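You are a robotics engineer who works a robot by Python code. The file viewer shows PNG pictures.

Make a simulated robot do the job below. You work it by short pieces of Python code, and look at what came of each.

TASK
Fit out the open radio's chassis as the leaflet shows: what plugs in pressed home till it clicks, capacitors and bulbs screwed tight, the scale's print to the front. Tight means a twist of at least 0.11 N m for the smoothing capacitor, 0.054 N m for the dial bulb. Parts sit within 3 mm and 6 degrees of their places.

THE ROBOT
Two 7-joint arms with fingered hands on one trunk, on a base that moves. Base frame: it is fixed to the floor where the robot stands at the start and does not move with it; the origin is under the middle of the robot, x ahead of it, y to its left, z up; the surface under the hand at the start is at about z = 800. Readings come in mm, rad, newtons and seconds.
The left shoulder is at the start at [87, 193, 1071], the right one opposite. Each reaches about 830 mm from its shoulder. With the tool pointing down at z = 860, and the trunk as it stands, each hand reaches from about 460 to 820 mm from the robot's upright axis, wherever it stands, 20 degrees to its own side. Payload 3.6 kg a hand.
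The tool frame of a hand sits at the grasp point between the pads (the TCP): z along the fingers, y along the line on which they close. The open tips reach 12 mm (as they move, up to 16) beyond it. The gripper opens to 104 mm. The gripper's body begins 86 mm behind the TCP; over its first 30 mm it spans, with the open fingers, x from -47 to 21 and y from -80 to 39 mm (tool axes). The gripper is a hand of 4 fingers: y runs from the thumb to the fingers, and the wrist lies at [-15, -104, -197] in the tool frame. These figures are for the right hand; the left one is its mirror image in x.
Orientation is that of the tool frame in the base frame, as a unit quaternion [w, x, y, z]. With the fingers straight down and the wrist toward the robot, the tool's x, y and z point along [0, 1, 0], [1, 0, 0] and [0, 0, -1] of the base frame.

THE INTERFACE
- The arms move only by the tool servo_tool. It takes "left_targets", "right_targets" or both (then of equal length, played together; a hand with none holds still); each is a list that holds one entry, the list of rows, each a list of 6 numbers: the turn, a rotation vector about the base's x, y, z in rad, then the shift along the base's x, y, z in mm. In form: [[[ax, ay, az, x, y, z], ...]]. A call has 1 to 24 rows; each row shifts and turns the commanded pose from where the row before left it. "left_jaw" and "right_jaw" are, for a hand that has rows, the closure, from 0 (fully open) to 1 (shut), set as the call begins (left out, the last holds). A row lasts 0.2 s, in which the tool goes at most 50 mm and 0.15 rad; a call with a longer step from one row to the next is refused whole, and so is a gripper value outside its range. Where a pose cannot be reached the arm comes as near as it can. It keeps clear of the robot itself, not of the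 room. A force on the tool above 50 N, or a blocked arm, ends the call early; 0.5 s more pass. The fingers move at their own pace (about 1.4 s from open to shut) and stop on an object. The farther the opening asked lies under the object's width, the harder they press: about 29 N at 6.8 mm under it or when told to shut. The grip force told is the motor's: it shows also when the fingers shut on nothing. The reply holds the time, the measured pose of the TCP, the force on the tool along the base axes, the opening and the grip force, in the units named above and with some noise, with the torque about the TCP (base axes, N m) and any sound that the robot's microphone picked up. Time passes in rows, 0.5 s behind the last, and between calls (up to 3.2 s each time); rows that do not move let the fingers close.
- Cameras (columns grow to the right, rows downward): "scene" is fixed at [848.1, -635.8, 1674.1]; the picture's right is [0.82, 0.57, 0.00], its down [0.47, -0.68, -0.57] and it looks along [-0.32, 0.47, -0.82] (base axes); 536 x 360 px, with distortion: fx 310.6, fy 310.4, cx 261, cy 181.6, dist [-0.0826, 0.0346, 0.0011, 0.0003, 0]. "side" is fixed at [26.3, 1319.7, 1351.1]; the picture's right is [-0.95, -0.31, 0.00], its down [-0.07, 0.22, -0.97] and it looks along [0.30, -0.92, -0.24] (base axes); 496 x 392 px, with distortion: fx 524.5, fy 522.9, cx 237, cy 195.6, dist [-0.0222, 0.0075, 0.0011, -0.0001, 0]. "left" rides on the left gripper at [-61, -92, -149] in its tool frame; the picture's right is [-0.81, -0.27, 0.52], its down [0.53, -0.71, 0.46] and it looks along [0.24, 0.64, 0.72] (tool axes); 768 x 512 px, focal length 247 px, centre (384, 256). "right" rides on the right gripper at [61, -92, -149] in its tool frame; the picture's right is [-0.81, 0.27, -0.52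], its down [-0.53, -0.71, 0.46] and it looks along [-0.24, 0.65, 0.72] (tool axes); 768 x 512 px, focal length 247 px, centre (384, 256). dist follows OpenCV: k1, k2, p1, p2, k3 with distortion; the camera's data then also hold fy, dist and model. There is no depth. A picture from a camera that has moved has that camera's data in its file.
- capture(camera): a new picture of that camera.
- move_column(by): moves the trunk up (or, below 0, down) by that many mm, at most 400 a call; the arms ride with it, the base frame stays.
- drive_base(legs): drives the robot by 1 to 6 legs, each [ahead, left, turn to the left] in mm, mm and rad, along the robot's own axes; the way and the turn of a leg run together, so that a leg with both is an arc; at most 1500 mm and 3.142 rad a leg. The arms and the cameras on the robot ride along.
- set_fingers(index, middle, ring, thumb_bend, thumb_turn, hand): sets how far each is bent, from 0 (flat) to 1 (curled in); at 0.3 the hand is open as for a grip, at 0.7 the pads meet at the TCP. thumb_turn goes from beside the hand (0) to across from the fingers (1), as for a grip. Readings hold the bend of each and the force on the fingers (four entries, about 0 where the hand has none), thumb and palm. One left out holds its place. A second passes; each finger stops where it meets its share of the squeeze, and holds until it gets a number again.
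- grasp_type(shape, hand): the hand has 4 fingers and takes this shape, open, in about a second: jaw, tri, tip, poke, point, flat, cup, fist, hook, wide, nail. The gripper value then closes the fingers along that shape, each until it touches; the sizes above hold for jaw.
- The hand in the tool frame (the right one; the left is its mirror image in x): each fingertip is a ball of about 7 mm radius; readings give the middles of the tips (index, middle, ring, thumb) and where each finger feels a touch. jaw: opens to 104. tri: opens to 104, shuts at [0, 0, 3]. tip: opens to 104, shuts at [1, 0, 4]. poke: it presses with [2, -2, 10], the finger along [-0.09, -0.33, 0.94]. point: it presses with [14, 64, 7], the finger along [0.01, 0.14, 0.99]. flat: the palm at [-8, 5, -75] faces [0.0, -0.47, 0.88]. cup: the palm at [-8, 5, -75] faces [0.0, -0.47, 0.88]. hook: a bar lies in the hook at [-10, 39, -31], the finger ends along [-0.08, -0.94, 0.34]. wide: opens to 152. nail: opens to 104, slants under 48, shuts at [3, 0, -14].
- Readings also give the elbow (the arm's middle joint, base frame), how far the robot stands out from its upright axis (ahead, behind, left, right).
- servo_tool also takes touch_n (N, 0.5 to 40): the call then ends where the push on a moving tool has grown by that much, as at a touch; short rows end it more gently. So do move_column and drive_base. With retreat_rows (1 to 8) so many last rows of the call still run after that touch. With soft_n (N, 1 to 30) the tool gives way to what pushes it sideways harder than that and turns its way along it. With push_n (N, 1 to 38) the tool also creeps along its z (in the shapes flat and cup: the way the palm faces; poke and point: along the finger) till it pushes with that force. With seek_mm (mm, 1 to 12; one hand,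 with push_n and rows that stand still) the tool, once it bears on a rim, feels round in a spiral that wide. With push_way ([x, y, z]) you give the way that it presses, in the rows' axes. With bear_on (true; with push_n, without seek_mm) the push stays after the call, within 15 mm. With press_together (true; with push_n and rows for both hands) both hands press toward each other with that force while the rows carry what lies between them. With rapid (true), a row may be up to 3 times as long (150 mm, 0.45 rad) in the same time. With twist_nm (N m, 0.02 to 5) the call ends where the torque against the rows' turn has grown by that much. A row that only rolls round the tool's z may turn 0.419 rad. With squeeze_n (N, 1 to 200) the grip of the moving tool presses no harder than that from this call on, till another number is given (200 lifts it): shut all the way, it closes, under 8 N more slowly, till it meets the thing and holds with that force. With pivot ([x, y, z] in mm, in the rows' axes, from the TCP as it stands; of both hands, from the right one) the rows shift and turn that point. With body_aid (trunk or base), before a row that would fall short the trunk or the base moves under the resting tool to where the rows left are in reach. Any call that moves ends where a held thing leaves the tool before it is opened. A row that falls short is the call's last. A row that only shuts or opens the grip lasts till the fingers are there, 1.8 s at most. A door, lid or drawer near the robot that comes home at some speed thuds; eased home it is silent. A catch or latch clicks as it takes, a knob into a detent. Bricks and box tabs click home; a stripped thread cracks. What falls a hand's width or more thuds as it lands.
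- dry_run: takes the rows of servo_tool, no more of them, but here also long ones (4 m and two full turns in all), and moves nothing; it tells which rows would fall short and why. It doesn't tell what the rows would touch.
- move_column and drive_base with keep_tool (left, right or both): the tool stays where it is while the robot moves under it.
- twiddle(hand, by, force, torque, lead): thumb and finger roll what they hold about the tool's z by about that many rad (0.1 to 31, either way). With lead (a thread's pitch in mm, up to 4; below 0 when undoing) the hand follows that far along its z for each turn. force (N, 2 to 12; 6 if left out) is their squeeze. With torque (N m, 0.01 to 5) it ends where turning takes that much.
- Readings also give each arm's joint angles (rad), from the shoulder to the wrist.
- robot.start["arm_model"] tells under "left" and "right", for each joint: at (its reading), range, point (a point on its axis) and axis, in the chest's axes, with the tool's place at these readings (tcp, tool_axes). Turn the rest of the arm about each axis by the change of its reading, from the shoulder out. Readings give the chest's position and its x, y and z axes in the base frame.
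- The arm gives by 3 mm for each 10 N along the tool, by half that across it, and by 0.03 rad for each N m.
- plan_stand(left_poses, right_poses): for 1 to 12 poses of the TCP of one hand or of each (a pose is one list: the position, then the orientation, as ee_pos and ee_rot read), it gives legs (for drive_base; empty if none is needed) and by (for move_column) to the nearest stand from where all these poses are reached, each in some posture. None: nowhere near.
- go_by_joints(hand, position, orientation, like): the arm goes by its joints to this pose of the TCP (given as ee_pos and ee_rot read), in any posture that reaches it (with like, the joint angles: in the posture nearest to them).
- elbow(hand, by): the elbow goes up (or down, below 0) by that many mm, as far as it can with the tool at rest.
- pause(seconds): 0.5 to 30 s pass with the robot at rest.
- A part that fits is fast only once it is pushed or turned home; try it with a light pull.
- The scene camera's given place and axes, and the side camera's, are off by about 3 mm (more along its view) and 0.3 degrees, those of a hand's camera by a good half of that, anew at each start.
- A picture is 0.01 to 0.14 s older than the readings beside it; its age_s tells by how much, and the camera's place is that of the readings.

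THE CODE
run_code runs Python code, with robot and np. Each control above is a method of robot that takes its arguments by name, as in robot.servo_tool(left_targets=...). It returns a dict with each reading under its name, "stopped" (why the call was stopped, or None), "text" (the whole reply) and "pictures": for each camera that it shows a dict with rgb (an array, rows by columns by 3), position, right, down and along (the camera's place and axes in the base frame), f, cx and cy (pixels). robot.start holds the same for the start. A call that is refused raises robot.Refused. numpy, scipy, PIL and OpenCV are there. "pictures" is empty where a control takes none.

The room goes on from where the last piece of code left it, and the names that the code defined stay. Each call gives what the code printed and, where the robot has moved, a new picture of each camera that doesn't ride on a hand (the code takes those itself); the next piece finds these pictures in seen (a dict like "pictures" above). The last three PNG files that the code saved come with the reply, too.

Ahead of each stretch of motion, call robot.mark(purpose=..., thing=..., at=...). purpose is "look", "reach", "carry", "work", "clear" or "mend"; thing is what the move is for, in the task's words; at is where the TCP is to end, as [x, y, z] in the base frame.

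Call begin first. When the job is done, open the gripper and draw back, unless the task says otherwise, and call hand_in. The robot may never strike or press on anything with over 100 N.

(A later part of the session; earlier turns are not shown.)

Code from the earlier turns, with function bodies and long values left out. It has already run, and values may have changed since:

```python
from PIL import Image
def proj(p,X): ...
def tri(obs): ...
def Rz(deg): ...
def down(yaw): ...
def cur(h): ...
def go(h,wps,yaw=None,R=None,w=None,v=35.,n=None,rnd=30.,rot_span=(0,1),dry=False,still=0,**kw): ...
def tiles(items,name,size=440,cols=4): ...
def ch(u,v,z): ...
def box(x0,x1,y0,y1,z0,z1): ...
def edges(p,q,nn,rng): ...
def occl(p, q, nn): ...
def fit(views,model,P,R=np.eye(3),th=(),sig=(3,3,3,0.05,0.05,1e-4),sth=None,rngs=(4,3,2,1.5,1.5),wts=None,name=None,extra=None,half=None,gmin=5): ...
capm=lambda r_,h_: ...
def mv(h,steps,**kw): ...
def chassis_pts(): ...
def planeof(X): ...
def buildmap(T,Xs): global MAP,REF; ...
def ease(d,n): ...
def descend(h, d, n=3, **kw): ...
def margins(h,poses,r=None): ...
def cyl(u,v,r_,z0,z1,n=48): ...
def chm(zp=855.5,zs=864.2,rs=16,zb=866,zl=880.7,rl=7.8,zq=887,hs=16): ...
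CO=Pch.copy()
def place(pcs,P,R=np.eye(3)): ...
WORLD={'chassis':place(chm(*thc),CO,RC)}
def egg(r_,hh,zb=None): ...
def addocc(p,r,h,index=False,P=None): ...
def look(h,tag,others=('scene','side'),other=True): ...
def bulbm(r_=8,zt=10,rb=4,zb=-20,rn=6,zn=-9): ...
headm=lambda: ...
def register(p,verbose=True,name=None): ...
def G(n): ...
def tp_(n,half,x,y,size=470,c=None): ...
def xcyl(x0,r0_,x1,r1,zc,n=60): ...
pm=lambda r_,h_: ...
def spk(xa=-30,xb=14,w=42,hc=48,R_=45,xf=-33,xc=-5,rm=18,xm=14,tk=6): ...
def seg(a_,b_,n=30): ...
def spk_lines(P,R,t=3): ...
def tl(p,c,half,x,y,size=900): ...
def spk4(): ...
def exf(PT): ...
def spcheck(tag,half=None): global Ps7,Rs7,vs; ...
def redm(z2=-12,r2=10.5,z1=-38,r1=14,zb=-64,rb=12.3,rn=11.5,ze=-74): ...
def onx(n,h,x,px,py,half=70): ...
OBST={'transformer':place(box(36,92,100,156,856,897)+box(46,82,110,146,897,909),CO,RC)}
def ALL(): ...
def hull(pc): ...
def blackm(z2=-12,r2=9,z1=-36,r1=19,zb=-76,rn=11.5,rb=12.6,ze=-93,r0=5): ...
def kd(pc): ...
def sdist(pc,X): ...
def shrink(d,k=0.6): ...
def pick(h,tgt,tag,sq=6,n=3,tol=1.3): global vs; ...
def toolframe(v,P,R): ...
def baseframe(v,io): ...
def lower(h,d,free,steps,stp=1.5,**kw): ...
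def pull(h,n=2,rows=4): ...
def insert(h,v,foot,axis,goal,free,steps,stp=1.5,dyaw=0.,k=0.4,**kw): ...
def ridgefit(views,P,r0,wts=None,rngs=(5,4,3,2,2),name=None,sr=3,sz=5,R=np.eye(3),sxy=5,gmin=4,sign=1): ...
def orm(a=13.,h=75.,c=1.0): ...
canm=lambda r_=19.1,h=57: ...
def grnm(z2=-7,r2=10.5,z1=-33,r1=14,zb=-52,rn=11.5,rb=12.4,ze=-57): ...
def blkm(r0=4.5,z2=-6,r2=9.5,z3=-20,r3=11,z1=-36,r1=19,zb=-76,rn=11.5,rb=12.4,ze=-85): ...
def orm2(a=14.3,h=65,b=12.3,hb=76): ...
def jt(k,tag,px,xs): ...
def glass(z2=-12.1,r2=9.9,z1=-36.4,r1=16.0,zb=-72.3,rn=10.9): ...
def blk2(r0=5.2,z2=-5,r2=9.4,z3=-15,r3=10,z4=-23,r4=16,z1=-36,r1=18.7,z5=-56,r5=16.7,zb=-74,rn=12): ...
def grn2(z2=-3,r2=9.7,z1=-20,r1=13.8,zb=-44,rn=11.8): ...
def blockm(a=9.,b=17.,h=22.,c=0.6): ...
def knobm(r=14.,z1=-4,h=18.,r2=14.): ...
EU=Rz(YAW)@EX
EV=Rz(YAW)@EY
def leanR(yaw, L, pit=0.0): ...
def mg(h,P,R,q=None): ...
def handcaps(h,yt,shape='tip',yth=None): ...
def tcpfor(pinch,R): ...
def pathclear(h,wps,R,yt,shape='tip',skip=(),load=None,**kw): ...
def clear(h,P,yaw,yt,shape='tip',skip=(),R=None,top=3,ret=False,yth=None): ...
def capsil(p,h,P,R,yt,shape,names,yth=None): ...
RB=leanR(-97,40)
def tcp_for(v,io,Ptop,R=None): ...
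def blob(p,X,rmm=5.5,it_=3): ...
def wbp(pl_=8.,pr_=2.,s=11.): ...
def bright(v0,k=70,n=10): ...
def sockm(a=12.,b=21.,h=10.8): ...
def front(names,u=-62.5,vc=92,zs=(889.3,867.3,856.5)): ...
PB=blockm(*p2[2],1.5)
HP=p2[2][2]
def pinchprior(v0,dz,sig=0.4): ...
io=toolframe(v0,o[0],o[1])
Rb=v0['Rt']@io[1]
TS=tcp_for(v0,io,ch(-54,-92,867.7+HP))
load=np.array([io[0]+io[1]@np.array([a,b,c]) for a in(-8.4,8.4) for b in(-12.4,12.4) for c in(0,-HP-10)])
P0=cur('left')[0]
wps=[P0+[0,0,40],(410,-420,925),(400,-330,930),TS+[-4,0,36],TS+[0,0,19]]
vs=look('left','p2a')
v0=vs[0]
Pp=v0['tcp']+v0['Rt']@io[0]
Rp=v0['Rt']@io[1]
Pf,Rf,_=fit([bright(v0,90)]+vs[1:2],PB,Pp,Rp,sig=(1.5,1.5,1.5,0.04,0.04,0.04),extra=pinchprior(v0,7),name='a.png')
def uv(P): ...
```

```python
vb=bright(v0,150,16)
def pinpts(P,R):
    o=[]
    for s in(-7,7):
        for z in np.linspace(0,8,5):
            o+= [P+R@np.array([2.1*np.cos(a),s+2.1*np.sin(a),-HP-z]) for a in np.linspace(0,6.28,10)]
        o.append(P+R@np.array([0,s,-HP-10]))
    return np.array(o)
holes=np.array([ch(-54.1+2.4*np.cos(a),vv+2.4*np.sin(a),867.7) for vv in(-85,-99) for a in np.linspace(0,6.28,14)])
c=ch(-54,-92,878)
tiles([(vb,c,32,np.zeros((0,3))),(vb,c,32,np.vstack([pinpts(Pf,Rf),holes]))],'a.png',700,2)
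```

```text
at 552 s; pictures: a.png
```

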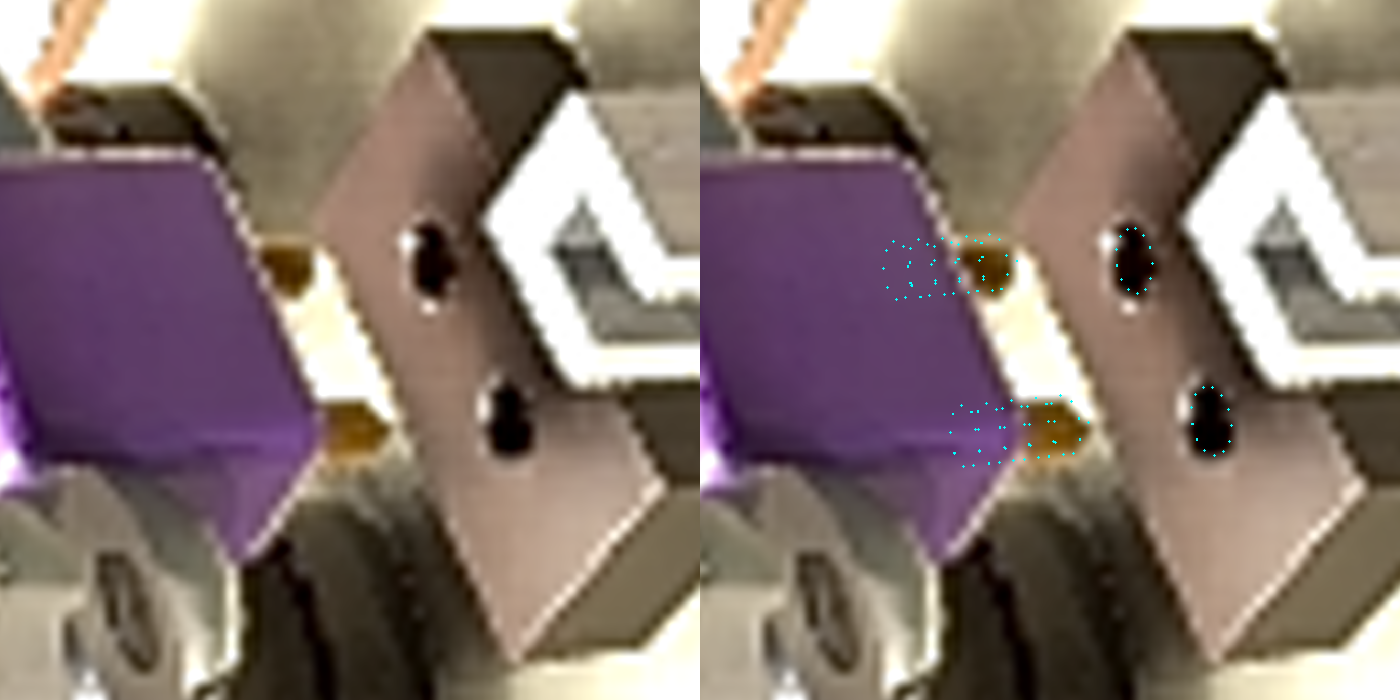

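```python
d=-1.65*EU+1.75*EV
r=mv('left',[(d[0]*0.6,d[1]*0.6,-2.0),(d[0]*0.4,d[1]*0.4,-2.5),(0,0,-2.0)])
vs=look('left','p3a',other=False); v0=vs[0]
Pp=v0['tcp']+v0['Rt']@io[0]; Rp=v0['Rt']@io[1]
print('prior foot',uv(Pp-Rp[:,2]*(HP+10)),(Pp-Rp[:,2]*(HP+10))[2])
Pf,Rf,_=fit([bright(v0,110)],PB,Pp,Rp,sig=(1.,1.,1.,0.03,0.03,0.03),extra=pinchprior(v0,7))
print('foot uv',uv(Pf-Rf[:,2]*(HP+10)), 'z',(Pf-Rf[:,2]*(HP+10))[2])
vb=bright(v0,150,16); c=ch(-54,-92,873)
tiles([(vb,c,28,np.zeros((0,3))),(vb,c,28,np.vstack([pinpts(Pf,Rf),holes]))],'a.png',700,2)
```

```text
left pos [411.8, -247.7, 899.7] yaw -96.9 z [0.636, -0.076, -0.768] F [-0.4, -0.1, 0.1] M [-0.01, -0.02, 0.01] w 21.3 g 14.0 ff [12.6, 0.0, 0.0, 0.0, 12.5, 0.1]
t 553.3 stopped: None | left joints allow a turn about the tool's z of: [3.665, -2.618]
reg left TCP true [ 412.61 -248.3   899.41] d [ 0.81 -0.6  -0.29] toolz [0.637, -0.078, -0.767] yaw -97.0
prior foot [-54.31 -91.08] 870.2509753903627
P [ 415.45 -249.1   902.96] axis [-0.001, 0.0, 1.0] yaw -6.9 th [] sd [0.48 0.37 0.34] [1.14 1.4  1.46] []
foot uv [-53.55 -91.26] z 870.143044382313
at 553 s; pictures: scene, side, a.png
```

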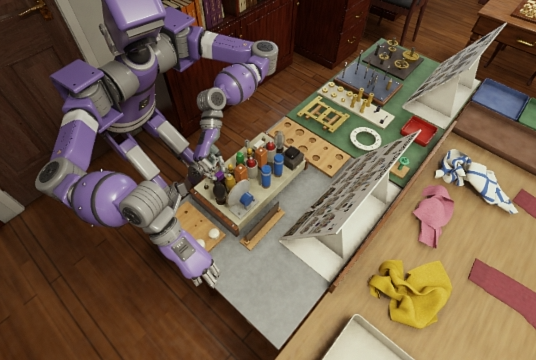

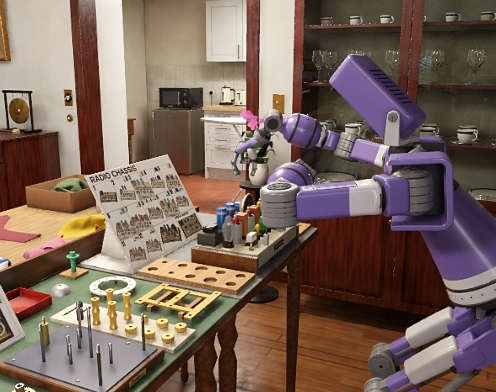

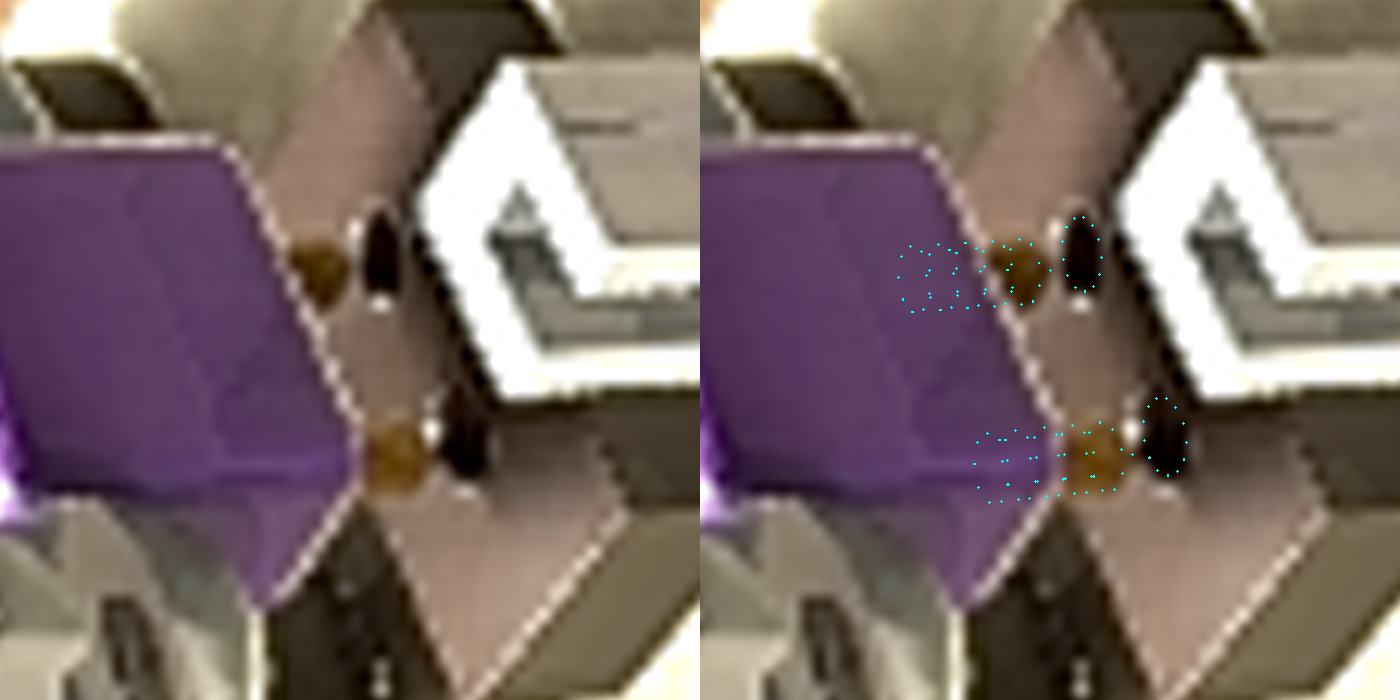

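```python
robot.mark(purpose='work',thing='purple block',at=[float(x) for x in TS])
d=-0.25*EU-0.45*EV
r=mv('left',[(d[0],d[1],-0.8)]+[(0,0,-1.2)]*11,squeeze_n=22,touch_n=12)
print(r['text'][-400:])
vs=look('left','p4a',other=False); v0=vs[0]
Pp=v0['tcp']+v0['Rt']@io[0]; Rp=v0['Rt']@io[1]
print('prior foot',uv(Pp-Rp[:,2]*(HP+10)),(Pp-Rp[:,2]*(HP+10))[2])
Pf,Rf,_=fit([bright(v0,110)],PB,Pp,Rp,sig=(1.,1.,1.5,0.05,0.05,0.03),extra=pinchprior(v0,7))
print('foot uv',uv(Pf-Rf[:,2]*(HP+10)), 'z',(Pf-Rf[:,2]*(HP+10))[2])
vb=bright(v0,150,16); c=ch(-54,-92,876)
tiles([(vb,c,34,np.zeros((0,3))),(vb,c,34,np.vstack([pinpts(Pf,Rf),holes]))],'a.png',700,2)
```

```text
left pos [411.7, -249.6, 885.9] yaw -97.1 z [0.642, -0.081, -0.762] F [-1.8, -1.2, 5.1] M [0.0, -0.02, -0.01] w 19.9 g 22.4 ff [22.1, 0.0, 0.0, 0.0, 20.6, 0.0]
t 556.1 stopped: None | left joints allow a turn about the tool's z of: [3.665, -2.618] / heard: snap
, 1.211, -1.953, 1.309, -2.742]
right_elbow: [222.7, -570.0, 1085.1]
left joints allow a turn about the tool's z of: [3.665, -2.618]
trunk travel left (down, up): [-301.0, 235.0]
robot x, y, heading: [-78.9, -149.3, 0.002]
stands out: [741.0, 284.0, 367.0, 490.0]
chest position: [-8.5, -148.9, 1082.2]
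chest axes: [[0.827, -0.0034, -0.5622], [0.0041, 1.0, 0.0], [0.5622, -0.0023, 0.827]]
heard: snap
reg left TCP true [ 411.89 -248.93  888.09] d [0.19 0.67 2.19] toolz [0.64, -0.081, -0.765] yaw -97.1
prior foot [-54.85 -91.83] 858.9373454087697
P [ 414.16 -248.84  891.94] axis [-0.009, 0.025, 1.0] yaw -7.0 th [] sd [0.51 0.38 0.37] [1.48 1.76 1.46] []
foot uv [-54.51 -91.92] z 859.1355769363536
at 556 s; pictures: scene, side, a.png
```

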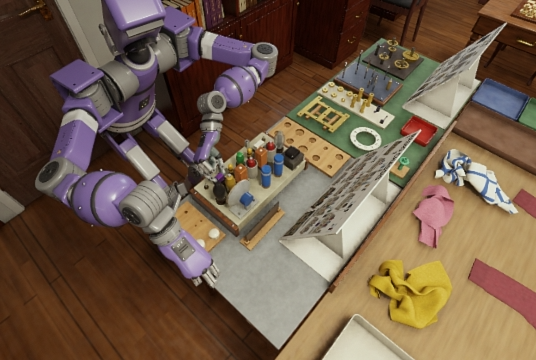

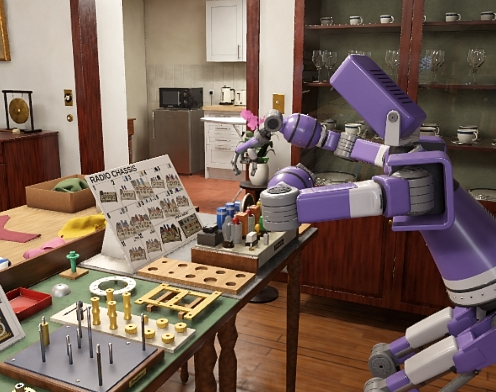

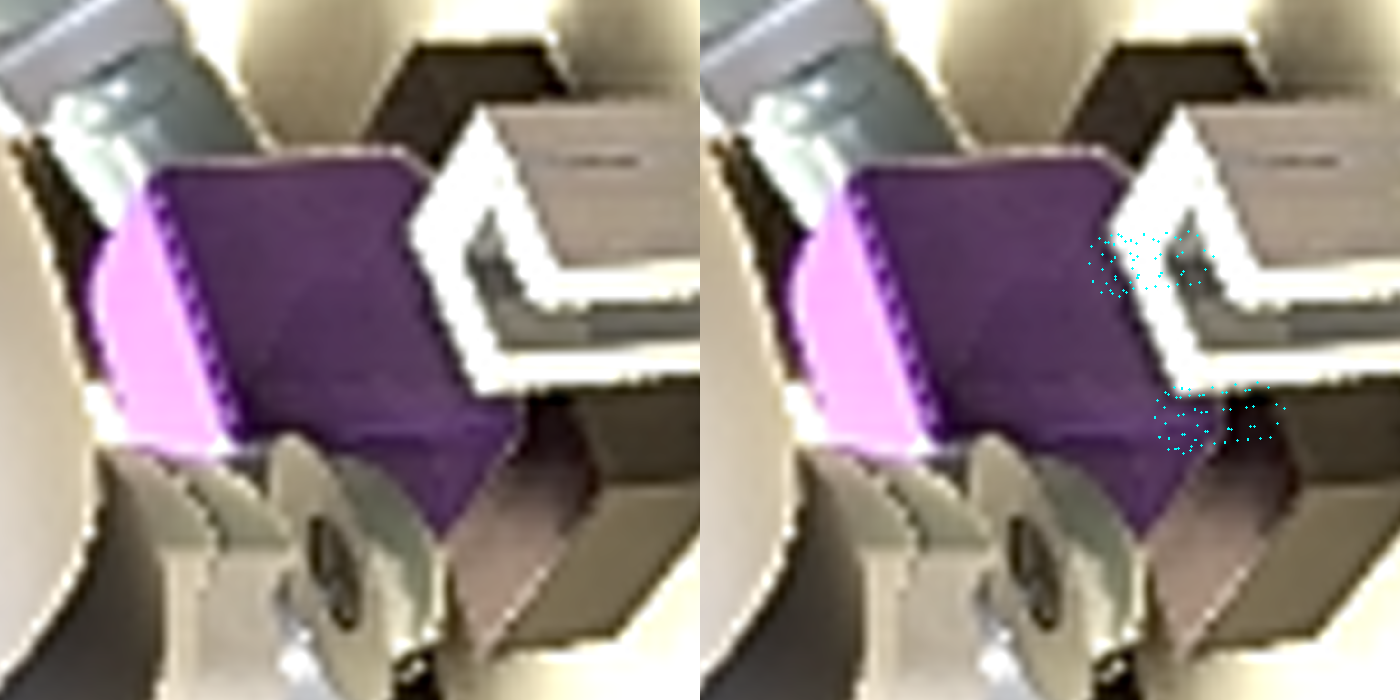

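```python
r=mv('left',[(0.3,0.3,-1.0)]+[(0,0,-1.0)]*4,touch_n=7)
print(r['text'][-100:])
vs=look('left','p5a',other=False); v0=vs[0]
Pp=v0['tcp']+v0['Rt']@io[0]; Rp=v0['Rt']@io[1]
print('prior top',uv(Pp),Pp[2])
Pf,Rf,_=fit([bright(v0,110)],PB,Pp,Rp,sig=(1.,1.,1.5,0.05,0.05,0.03),extra=pinchprior(v0,7))
print('top uv',uv(Pf), 'z',Pf[2])
vb=bright(v0,150,16); c=ch(-54,-92,876)
tiles([(vb,c,34,np.zeros((0,3))),(vb,c,34,np.vstack([pinpts(Pf,Rf),holes]))],'a.png',700,2)
```

```text
left pos [411.8, -249.5, 886.1] yaw -97.0 z [0.644, -0.079, -0.761] F [-1.5, -1.4, 3.5] M [0.01, -0.05, 0.01] w 19.9 g 22.0 ff [22.2, 0.0, 0.0, 0.0, 20.3, 0.0]
t 557.9 stopped: stopped in row 5 (left hand): the force on the tool changed by as much as was asked; the commanded pose now lies on the row's line, as far along as the tool got | left joints allow a turn about the tool's z of: [3.665, -2.618] / stopped in row 5 (left hand): the force on the tool changed by as much as was asked; the commanded pose now lies on the row's line, as far along as the tool got
by as much as was asked; the commanded pose now lies on the row's line, as far along as the tool got
reg left TCP true [ 412.14 -248.95  888.17] d [0.34 0.55 2.07] toolz [0.642, -0.079, -0.763] yaw -97.2
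prior top [-54.71 -91.9 ] 891.8392835347792
P [ 414.21 -248.86  891.87] axis [-0.013, 0.023, 1.0] yaw -7.0 th [] sd [0.5  0.37 0.36] [1.43 1.67 1.45] []
top uv [-54.85 -91.17] z 891.8707845991062
at 558 s; pictures: scene, side, a.png
```

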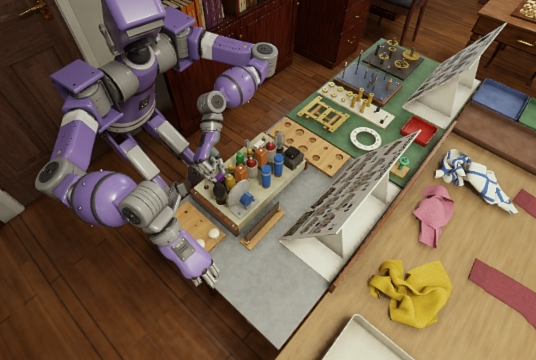

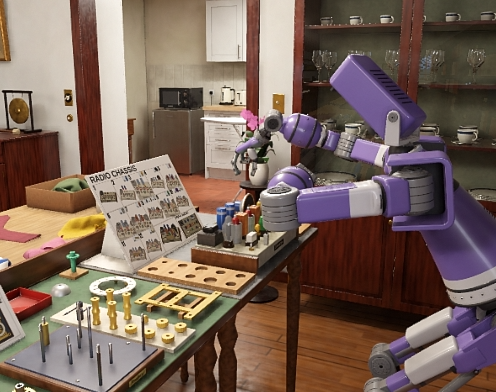

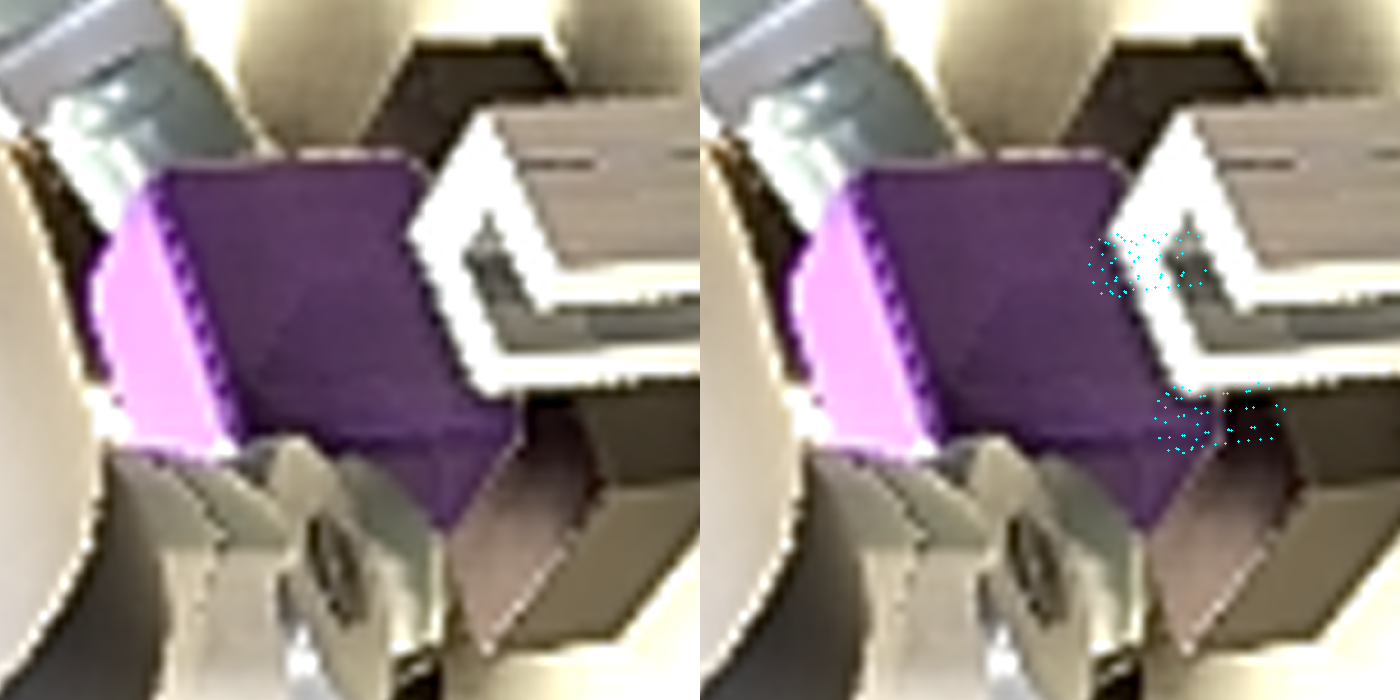

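```python
r=mv('left',[(0.3,0.3,0.5)]+[(0,0,0.45)]*3+[(0,0,0)]*2)
print(r['text'][-100:])
```

```text
left pos [409.9, -249.2, 887.5] yaw -97.2 z [0.641, -0.08, -0.764] F [-1.2, -2.9, -1.0] M [0.0, 0.0, -0.06] w 19.6 g 21.8 ff [22.4, 0.1, 0.1, 0.1, 19.8, 0.1]
t 559.1 stopped: None | left joints allow a turn about the tool's z of: [3.665, -2.618]
, 1082.2]
chest axes: [[0.8267, -0.0032, -0.5626], [0.0041, 1.0, 0.0003], [0.5626, -0.0025, 0.8267]]
at 559 s; pictures: scene, side
```

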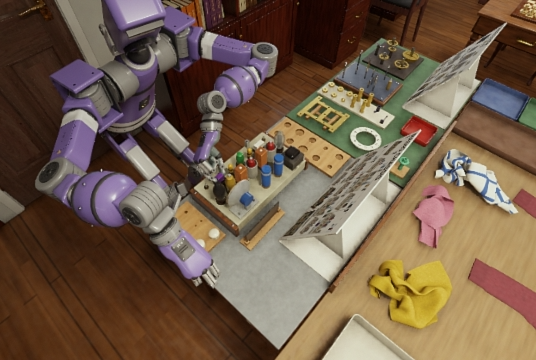

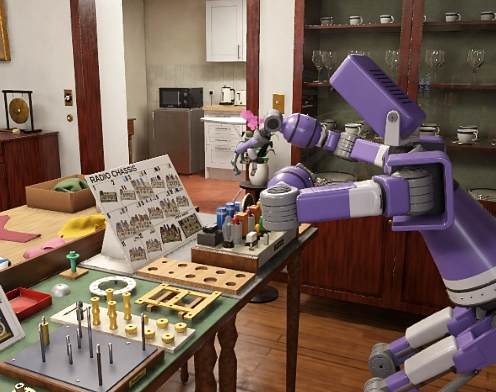

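```python
WORLD['pbP']=place(PB,ch(-54.1,-92,890.6),Rz(-7)) if 'place' in globals() else None
vs=look('left','p6a',other=False); v0=vs[0]
clear('left',v0['tcp'],-97,30/2+7,'tip',skip=('pbP',),R=RB)
P0=cur('left')[0]
wps=[P0+[-5,0,28],P0+[-25,20,62],(390,0,965),(420,120,950)]
pathclear('left',wps,down(-35),22,skip=('pbP',),rot_span=(0.25,1),rnd=25)
go('left',wps,R=down(-35),rot_span=(0.25,1),rnd=25,dry=True)
Image.fromarray(np.array(Image.fromarray(G('w0l')['rgb']).resize((1536,1024),Image.BICUBIC))).save('a.png')
```

```text
reg left TCP true [ 412.25 -248.86  888.61] d [2.35 0.34 1.11] toolz [0.639, -0.078, -0.765] yaw -97.2
  yaw -97 yt 22.0 [(4.4, 'bulb2', 'thumb'), (10.3, 'chassis', 'thumb'), (18.0, 'shaftR', 'index')]
[(11, 'bulb2', 'thumb'), (18, 'bulb2', 'thumb'), (28, 'bulb2', 'thumb'), (40, 'bulb2', 'thumb'), (39, 'grnP', 'thumb'), (36, 'grnP', 'thumb'), (41, 'grnP', 'index'), (40, 'grnP', 'index'), (50, 'grnP', 'index'), (60, 'bulb1', 'index'), (67, 'chassis', 'index'), (72, 'wbP', 'index'), (76, 'clrP', 'index'), (75, 'clrP', 'index'), (79, 'clrP', 'index'), (87, 'clrP', 'index'), (97, 'clrP', 'index'), (107, 'clrP', 'index'), (118, 'clrP', 'index')]
every row is in reach
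left fingertips at the last pose, as now bent (base frame): [[436.0, 111.0, 947.0], [425.0, 129.0, 1009.0], [434.0, 145.0, 1017.0], [408.0, 130.0, 948.0]]
at 559 s; pictures: scene, side, a.png
```

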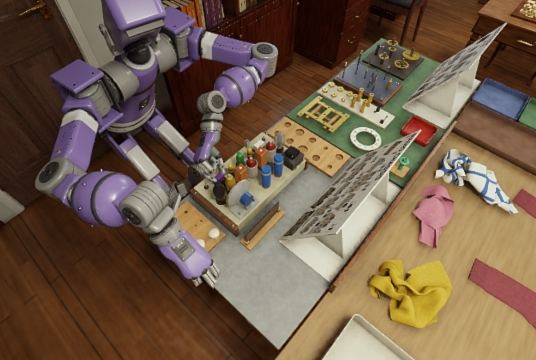

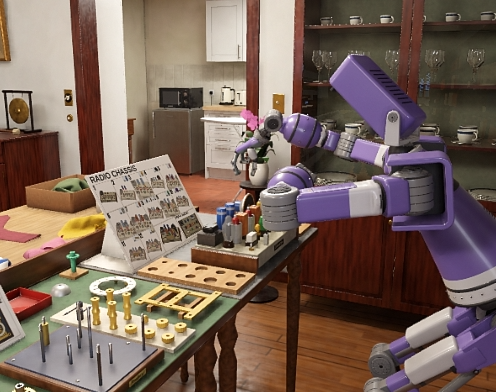

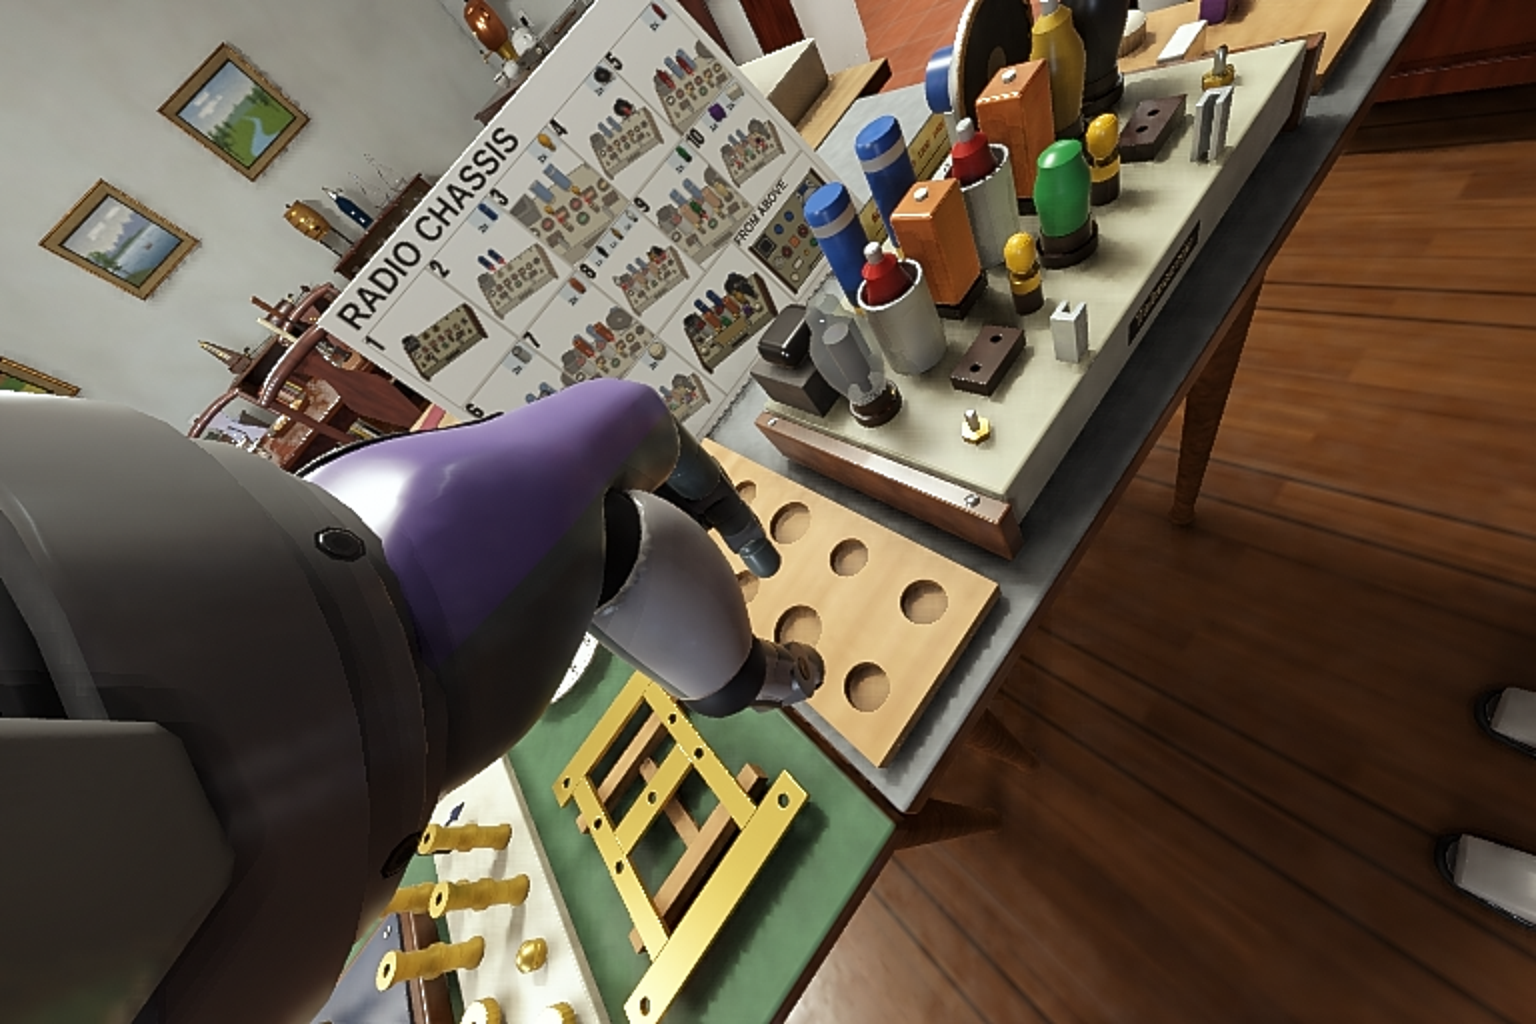

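```python
cands=[k for k in globals() if isinstance(globals()[k],dict) and 'k1ah' in globals()[k]]; print(cands)
ST=globals()[cands[0]]
sc=np.array([601,-277,835.])
good=[]
for k in ST:
    try:
        p=G(k); q=proj(p,sc)[0]; d=(sc-p['position'])@p['along']
        if d>50 and d<420 and 0<q[0]<p['rgb'].shape[1] and 0<q[1]<p['rgb'].shape[0]: good.append((k,p['cam'],p['position'].round().tolist(),q.round().tolist()))
    except Exception as e: pass
for g in good: print(g)
```

```text
['VIEWS']
('L0', 'left', [484.0, 30.0, 1277.0], [724.0, 220.0])
('L1', 'left', [408.0, -122.0, 1276.0], [567.0, 244.0])
('L6', 'left', [451.0, -164.0, 1104.0], [536.0, 216.0])
('c1ah', 'left', [450.0, -167.0, 1084.0], [532.0, 207.0])
('c1bh', 'left', [452.0, -166.0, 1082.0], [533.0, 205.0])
('c1ch', 'left', [451.0, -165.0, 1080.0], [533.0, 205.0])
('c2bh', 'left', [442.0, -222.0, 1100.0], [488.0, 243.0])
('c2ch', 'left', [442.0, -224.0, 1086.0], [483.0, 238.0])
('c2dh', 'left', [429.0, -155.0, 1076.0], [423.0, 235.0])
('b1ah', 'right', [274.0, -344.0, 1010.0], [386.0, 143.0])
('b1bh', 'right', [276.0, -343.0, 980.0], [399.0, 126.0])
('b1ch', 'right', [273.0, -343.0, 980.0], [399.0, 125.0])
('b1dh', 'right', [334.0, -66.0, 1065.0], [478.0, 302.0])
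('b1eh', 'right', [332.0, -67.0, 1051.0], [485.0, 298.0])
('b1fh', 'right', [331.0, -68.0, 1048.0], [487.0, 296.0])
('b1gh', 'right', [330.0, -68.0, 1045.0], [489.0, 296.0])
('b2ah', 'right', [267.0, -399.0, 1007.0], [352.0, 106.0])
('b2bh', 'right', [266.0, -397.0, 979.0], [363.0, 87.0])
('b2ch', 'right', [267.0, -398.0, 979.0], [362.0, 86.0])
('b2dh', 'right', [320.0, -154.0, 1066.0], [439.0, 257.0])
('b2eh', 'right', [314.0, -161.0, 1051.0], [440.0, 260.0])
('b2fh', 'right', [314.0, -160.0, 1045.0], [443.0, 258.0])
('b2gh', 'right', [313.0, -159.0, 1039.0], [446.0, 256.0])
('spao', 'left', [418.0, 66.0, 1113.0], [560.0, 99.0])
('spL2', 'left', [418.0, 66.0, 1113.0], [560.0, 99.0])
('speh', 'right', [437.0, -205.0, 1092.0], [350.0, 274.0])
('speo', 'left', [418.0, 66.0, 1113.0], [560.0, 99.0])
('spfh', 'right', [427.0, -194.0, 1080.0], [349.0, 273.0])
('spfo', 'left', [418.0, 66.0, 1113.0], [560.0, 99.0])
('spgh', 'right', [427.0, -193.0, 1065.0], [355.0, 268.0])
('spgo', 'left', [418.0, 66.0, 1113.0], [560.0, 99.0])
('sphh', 'right', [426.0, -192.0, 1062.0], [355.0, 268.0])
('spho', 'left', [417.0, 66.0, 1114.0], [559.0, 99.0])
('spih', 'right', [427.0, -192.0, 1050.0], [360.0, 265.0])
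('spio', 'left', [418.0, 66.0, 1114.0], [560.0, 99.0])
('spjh', 'right', [426.0, -192.0, 1048.0], [363.0, 261.0])
('spjo', 'left', [418.0, 66.0, 1114.0], [560.0, 99.0])
('r1ah', 'left', [319.0, 54.0, 1041.0], [483.0, 59.0])
('r1b1h', 'left', [319.0, 55.0, 1019.0], [480.0, 42.0])
('r1b2h', 'left', [318.0, 54.0, 1019.0], [479.0, 43.0])
('r1ch', 'left', [368.0, -167.0, 1090.0], [408.0, 222.0])
('r1dh', 'left', [370.0, -168.0, 1071.0], [402.0, 215.0])
('r1eh', 'left', [370.0, -168.0, 1072.0], [402.0, 216.0])
('r2ch', 'left', [391.0, -120.0, 1088.0], [515.0, 162.0])
('r2dh', 'left', [383.0, -121.0, 1066.0], [514.0, 153.0])
('k1ah', 'right', [566.0, -331.0, 1023.0], [163.0, 309.0])
('k1b1h', 'right', [568.0, -329.0, 997.0], [155.0, 299.0])
('k1b2h', 'right', [568.0, -329.0, 997.0], [155.0, 300.0])
('k1pl', 'left', [332.0, 94.0, 1112.0], [514.0, 87.0])
('k1ch', 'right', [382.0, -101.0, 1146.0], [443.0, 484.0])
('k1co', 'left', [332.0, 94.0, 1112.0], [514.0, 87.0])
('k1dh', 'right', [381.0, -102.0, 1070.0], [495.0, 499.0])
('k1do', 'left', [332.0, 94.0, 1112.0], [514.0, 87.0])
('k1eh', 'right', [381.0, -103.0, 1053.0], [509.0, 501.0])
('k1eo', 'left', [332.0, 94.0, 1113.0], [514.0, 87.0])
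('k1fh', 'right', [382.0, -103.0, 1052.0], [510.0, 502.0])
('k1fo', 'left', [332.0, 94.0, 1113.0], [514.0, 87.0])
('k2ah', 'right', [568.0, -386.0, 1020.0], [23.0, 274.0])
('k2ch', 'right', [369.0, -194.0, 1143.0], [422.0, 399.0])
('k2co', 'left', [332.0, 94.0, 1113.0], [514.0, 87.0])
('k2dh', 'right', [372.0, -194.0, 1075.0], [463.0, 392.0])
('k2do', 'left', [332.0, 94.0, 1112.0], [514.0, 87.0])
('k2eh', 'right', [372.0, -194.0, 1055.0], [476.0, 390.0])
('k2eo', 'left', [332.0, 94.0, 1113.0], [514.0, 87.0])
('o0h', 'left', [332.0, 94.0, 1112.0], [514.0, 88.0])
('o1ch', 'left', [373.0, -260.0, 1098.0], [430.0, 229.0])
('o1dh', 'left', [375.0, -259.0, 1075.0], [424.0, 220.0])
('o2ah', 'left', [445.0, 8.0, 1047.0], [698.0, 48.0])
('o2b1h', 'left', [445.0, 7.0, 1025.0], [708.0, 19.0])
('o2b2h', 'left', [445.0, 7.0, 1025.0], [709.0, 19.0])
('o2ch', 'left', [387.0, -168.0, 1096.0], [493.0, 189.0])
('o2dh', 'left', [389.0, -167.0, 1079.0], [485.0, 176.0])
('y1ah', 'left', [324.0, 124.0, 1057.0], [486.0, 52.0])
('y1b1h', 'left', [324.0, 124.0, 1030.0], [482.0, 33.0])
('y1b2h', 'left', [324.0, 124.0, 1030.0], [482.0, 33.0])
('y1ch', 'left', [357.0, -250.0, 1102.0], [368.0, 283.0])
('y1dh', 'left', [351.0, -249.0, 1090.0], [370.0, 280.0])
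('y1eh', 'left', [351.0, -249.0, 1086.0], [368.0, 280.0])
('y1fh', 'left', [350.0, -249.0, 1077.0], [364.0, 277.0])
('k3ah', 'left', [493.0, 32.0, 1064.0], [620.0, 79.0])
('k3b1h', 'left', [493.0, 32.0, 1042.0], [625.0, 57.0])
('k3b2h', 'left', [494.0, 33.0, 1042.0], [626.0, 56.0])
('k3ch', 'left', [353.0, -301.0, 1113.0], [360.0, 303.0])
('k3dh', 'left', [351.0, -303.0, 1106.0], [355.0, 301.0])
('k3eh', 'left', [351.0, -304.0, 1094.0], [349.0, 300.0])
('c3ch', 'left', [389.0, -57.0, 1108.0], [517.0, 149.0])
('c3dh', 'left', [389.0, -57.0, 1089.0], [516.0, 138.0])
('c3eh', 'left', [390.0, -57.0, 1092.0], [517.0, 139.0])
('g1ch', 'left', [355.0, -76.0, 1080.0], [310.0, 295.0])
('g1dh', 'left', [355.0, -76.0, 1061.0], [300.0, 290.0])
('g1eh', 'left', [355.0, -77.0, 1063.0], [302.0, 291.0])
('p2ah', 'left', [284.0, -143.0, 981.0], [392.0, 377.0])
('p2ao', 'right', [514.0, -448.0, 1124.0], [52.0, 243.0])
('p3ah', 'left', [282.0, -140.0, 975.0], [387.0, 377.0])
('p4ah', 'left', [282.0, -141.0, 963.0], [380.0, 379.0])
('p5ah', 'left', [282.0, -141.0, 962.0], [380.0, 379.0])
('p6ah', 'left', [282.0, -141.0, 964.0], [380.0, 379.0])
at 559 s; pictures: none, as the robot has not moved
```

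```python
E=np.zeros((0,3))
tiles([(G(k),sc,h,E) for k,h in(('k1ah',150),('k1b1h',170),('c2ch',90),('L6',80),('o1dh',80),('c1ch',85))],'a.png',600,3)
Image.fromarray(np.array(Image.fromarray(G('k1ah')['rgb']).resize((1536,1024),Image.BICUBIC))).save('b.png')
```

```text
at 559 s; pictures: a.png, b.png
```

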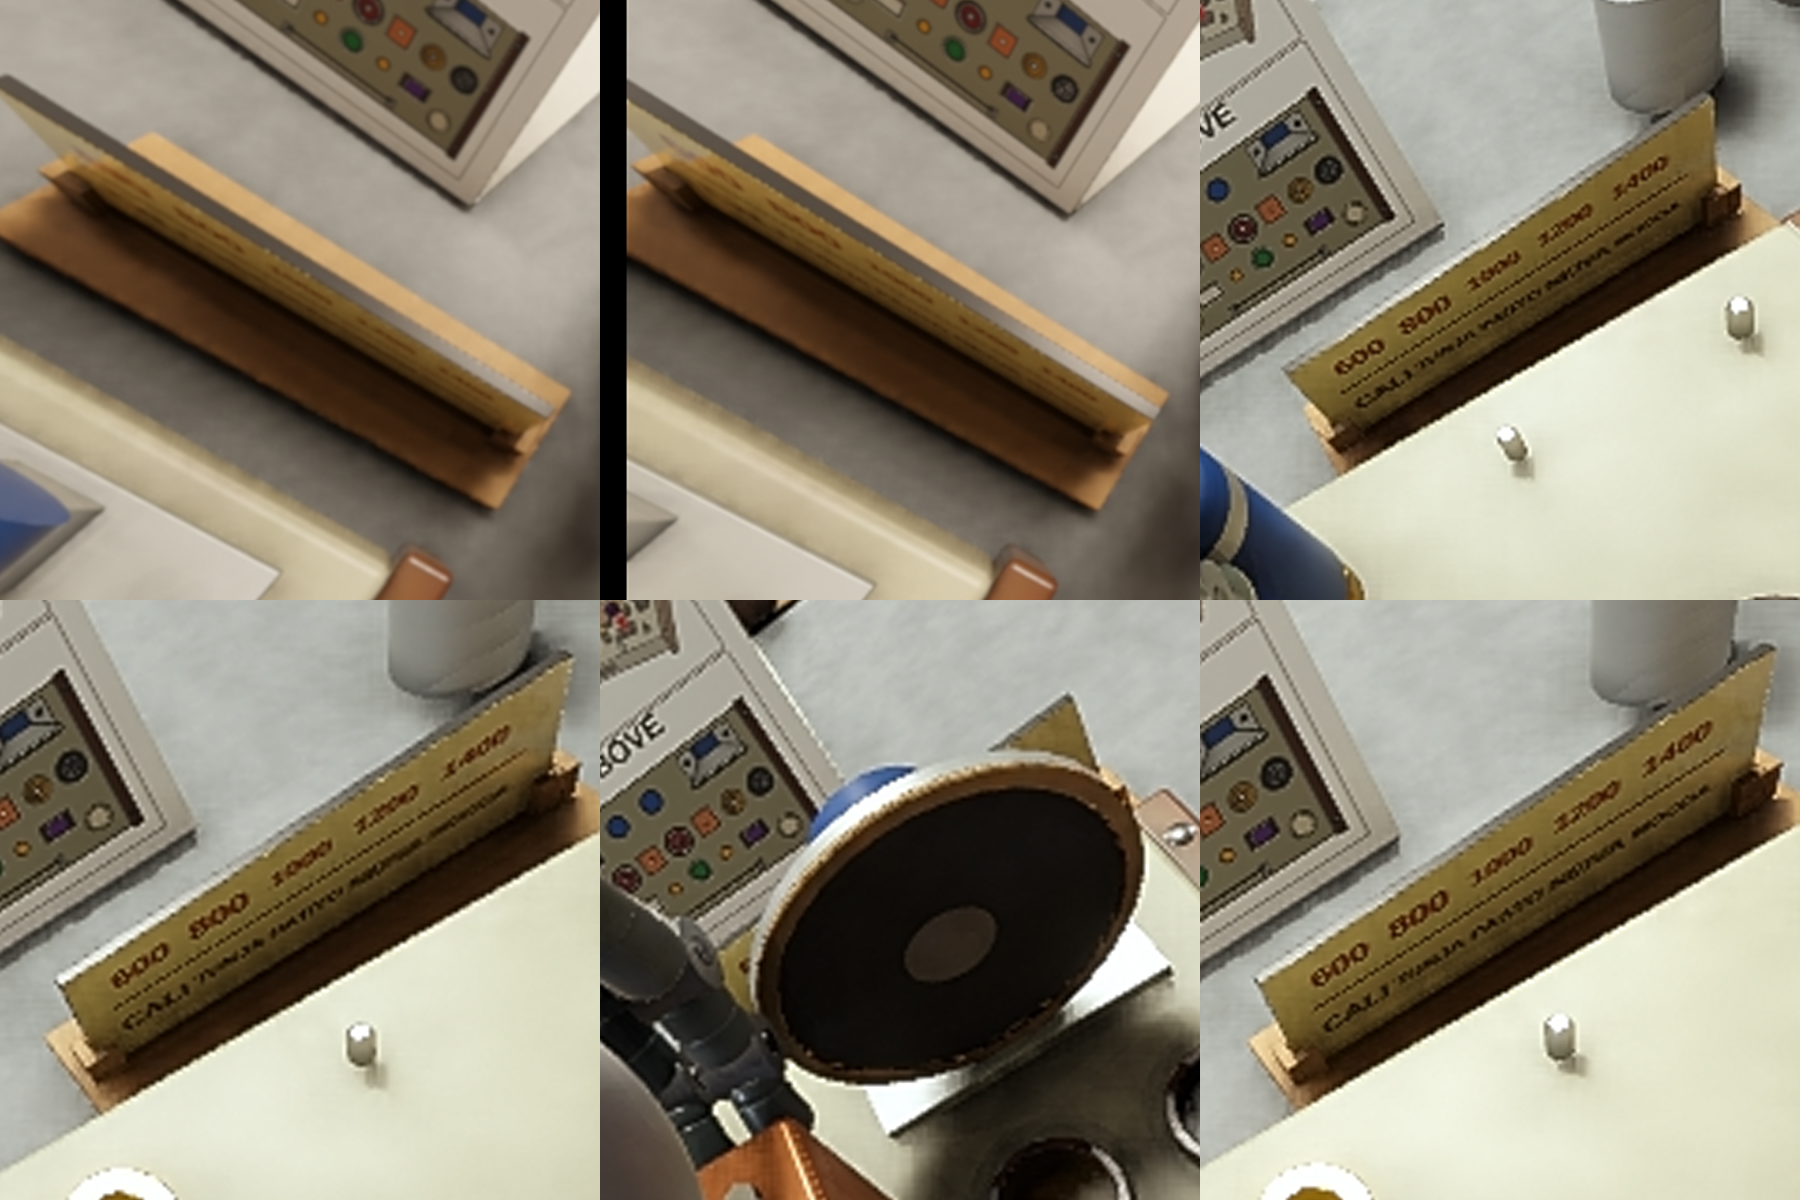

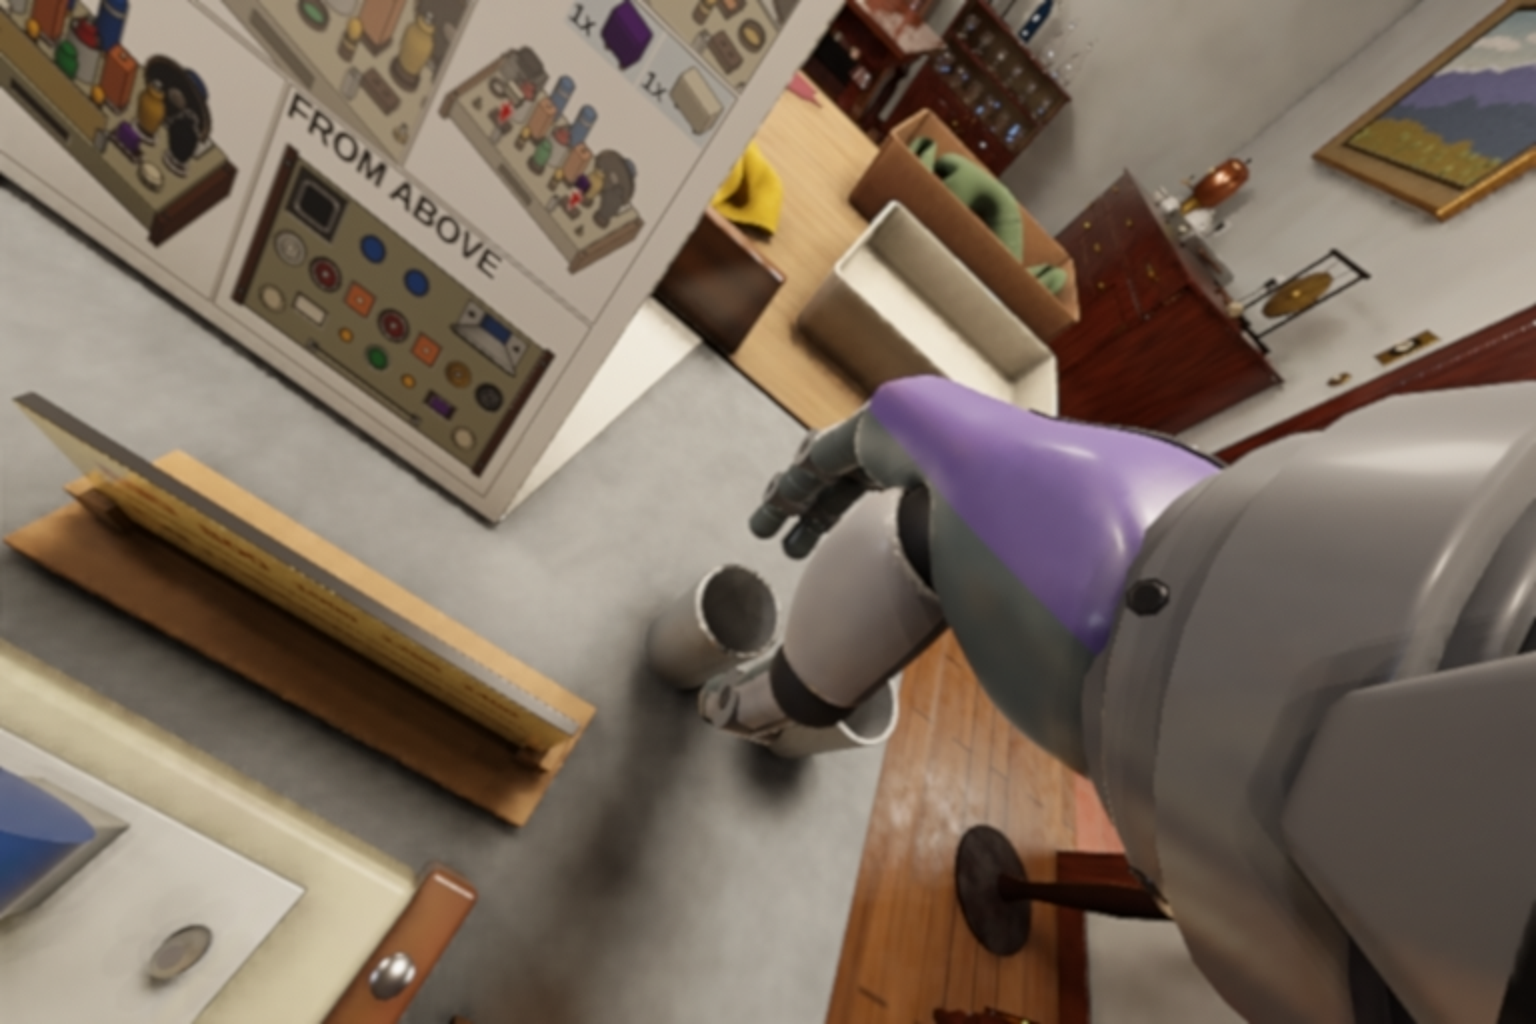

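```python
print([pc.min(0).round(1).tolist()+pc.max(0).round(1).tolist() for pc in OBST['scale']])
```

```text
[[592.9, -352.9, 800.0, 609.1, -201.1, 851.0]]
at 559 s; pictures: none, as the robot has not moved
```

```python
def scm(t=4.,L=152.,H=42.): return box(-t/2,t/2,-L/2,L/2,-H,0)
names=['k1ah','k1b1h','c2ch','L6','c1ch','c2bh']
vv=[G(k) for k in names]
# triangulate top corners from hand-picked pixels
def px(p,ctr,half,size,X,Y):
    c=proj(p,ctr)[0]; s=size/(2*half); return np.array([c[0]+(X-size/2)/s,c[1]+(Y-size/2)/s])
obsL=[(G('k1ah'),np.array([13,398])/2),(G('c2ch'),px(G('c2ch'),sc,90,600,86,372)),(G('L6'),px(G('L6'),sc,80,600,60,386)),(G('c1ch'),px(G('c1ch'),sc,85,600,57,381))]
obsR=[(G('k1ah'),np.array([572,737])/2),(G('c2ch'),px(G('c2ch'),sc,90,600,514,98)),(G('L6'),px(G('L6'),sc,80,600,573,56)),(G('c1ch'),px(G('c1ch'),sc,85,600,575,48))]
A_,ra=tri(obsL); B_,rb=tri(obsR); print(A_,ra,B_,rb,np.linalg.norm(A_-B_))
yw=np.degrees(np.arctan2(-(A_-B_)[0],(A_-B_)[1])); print(yw)
Psc,Rsc,th=fit(vv,scm,(A_+B_)/2+[2,0,0],Rz(yw),th=(4,152,40),sth=(1,3,5),sig=(3,3,3,0.01,0.03,0.03),name='a.png')
```

```text
[ 608.89 -205.68  864.67] [ 0.07 -0.23 -0.17  0.6   0.05 -0.5   0.52  0.26] [ 594.46 -353.91  864.37] [ 0.17  0.32 -0.55  0.03 -0.16  0.06  0.17 -0.05] 148.93695660021092
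-5.560074690125255
P [ 604.39 -280.49  856.76] axis [0.003, -0.006, 1.0] yaw -5.1 th [  5.14 149.72  29.51] sd [0.1  0.13 0.14] [0.16 0.44 0.06] [0.19 0.23 0.27]
at 559 s; pictures: a.png
```

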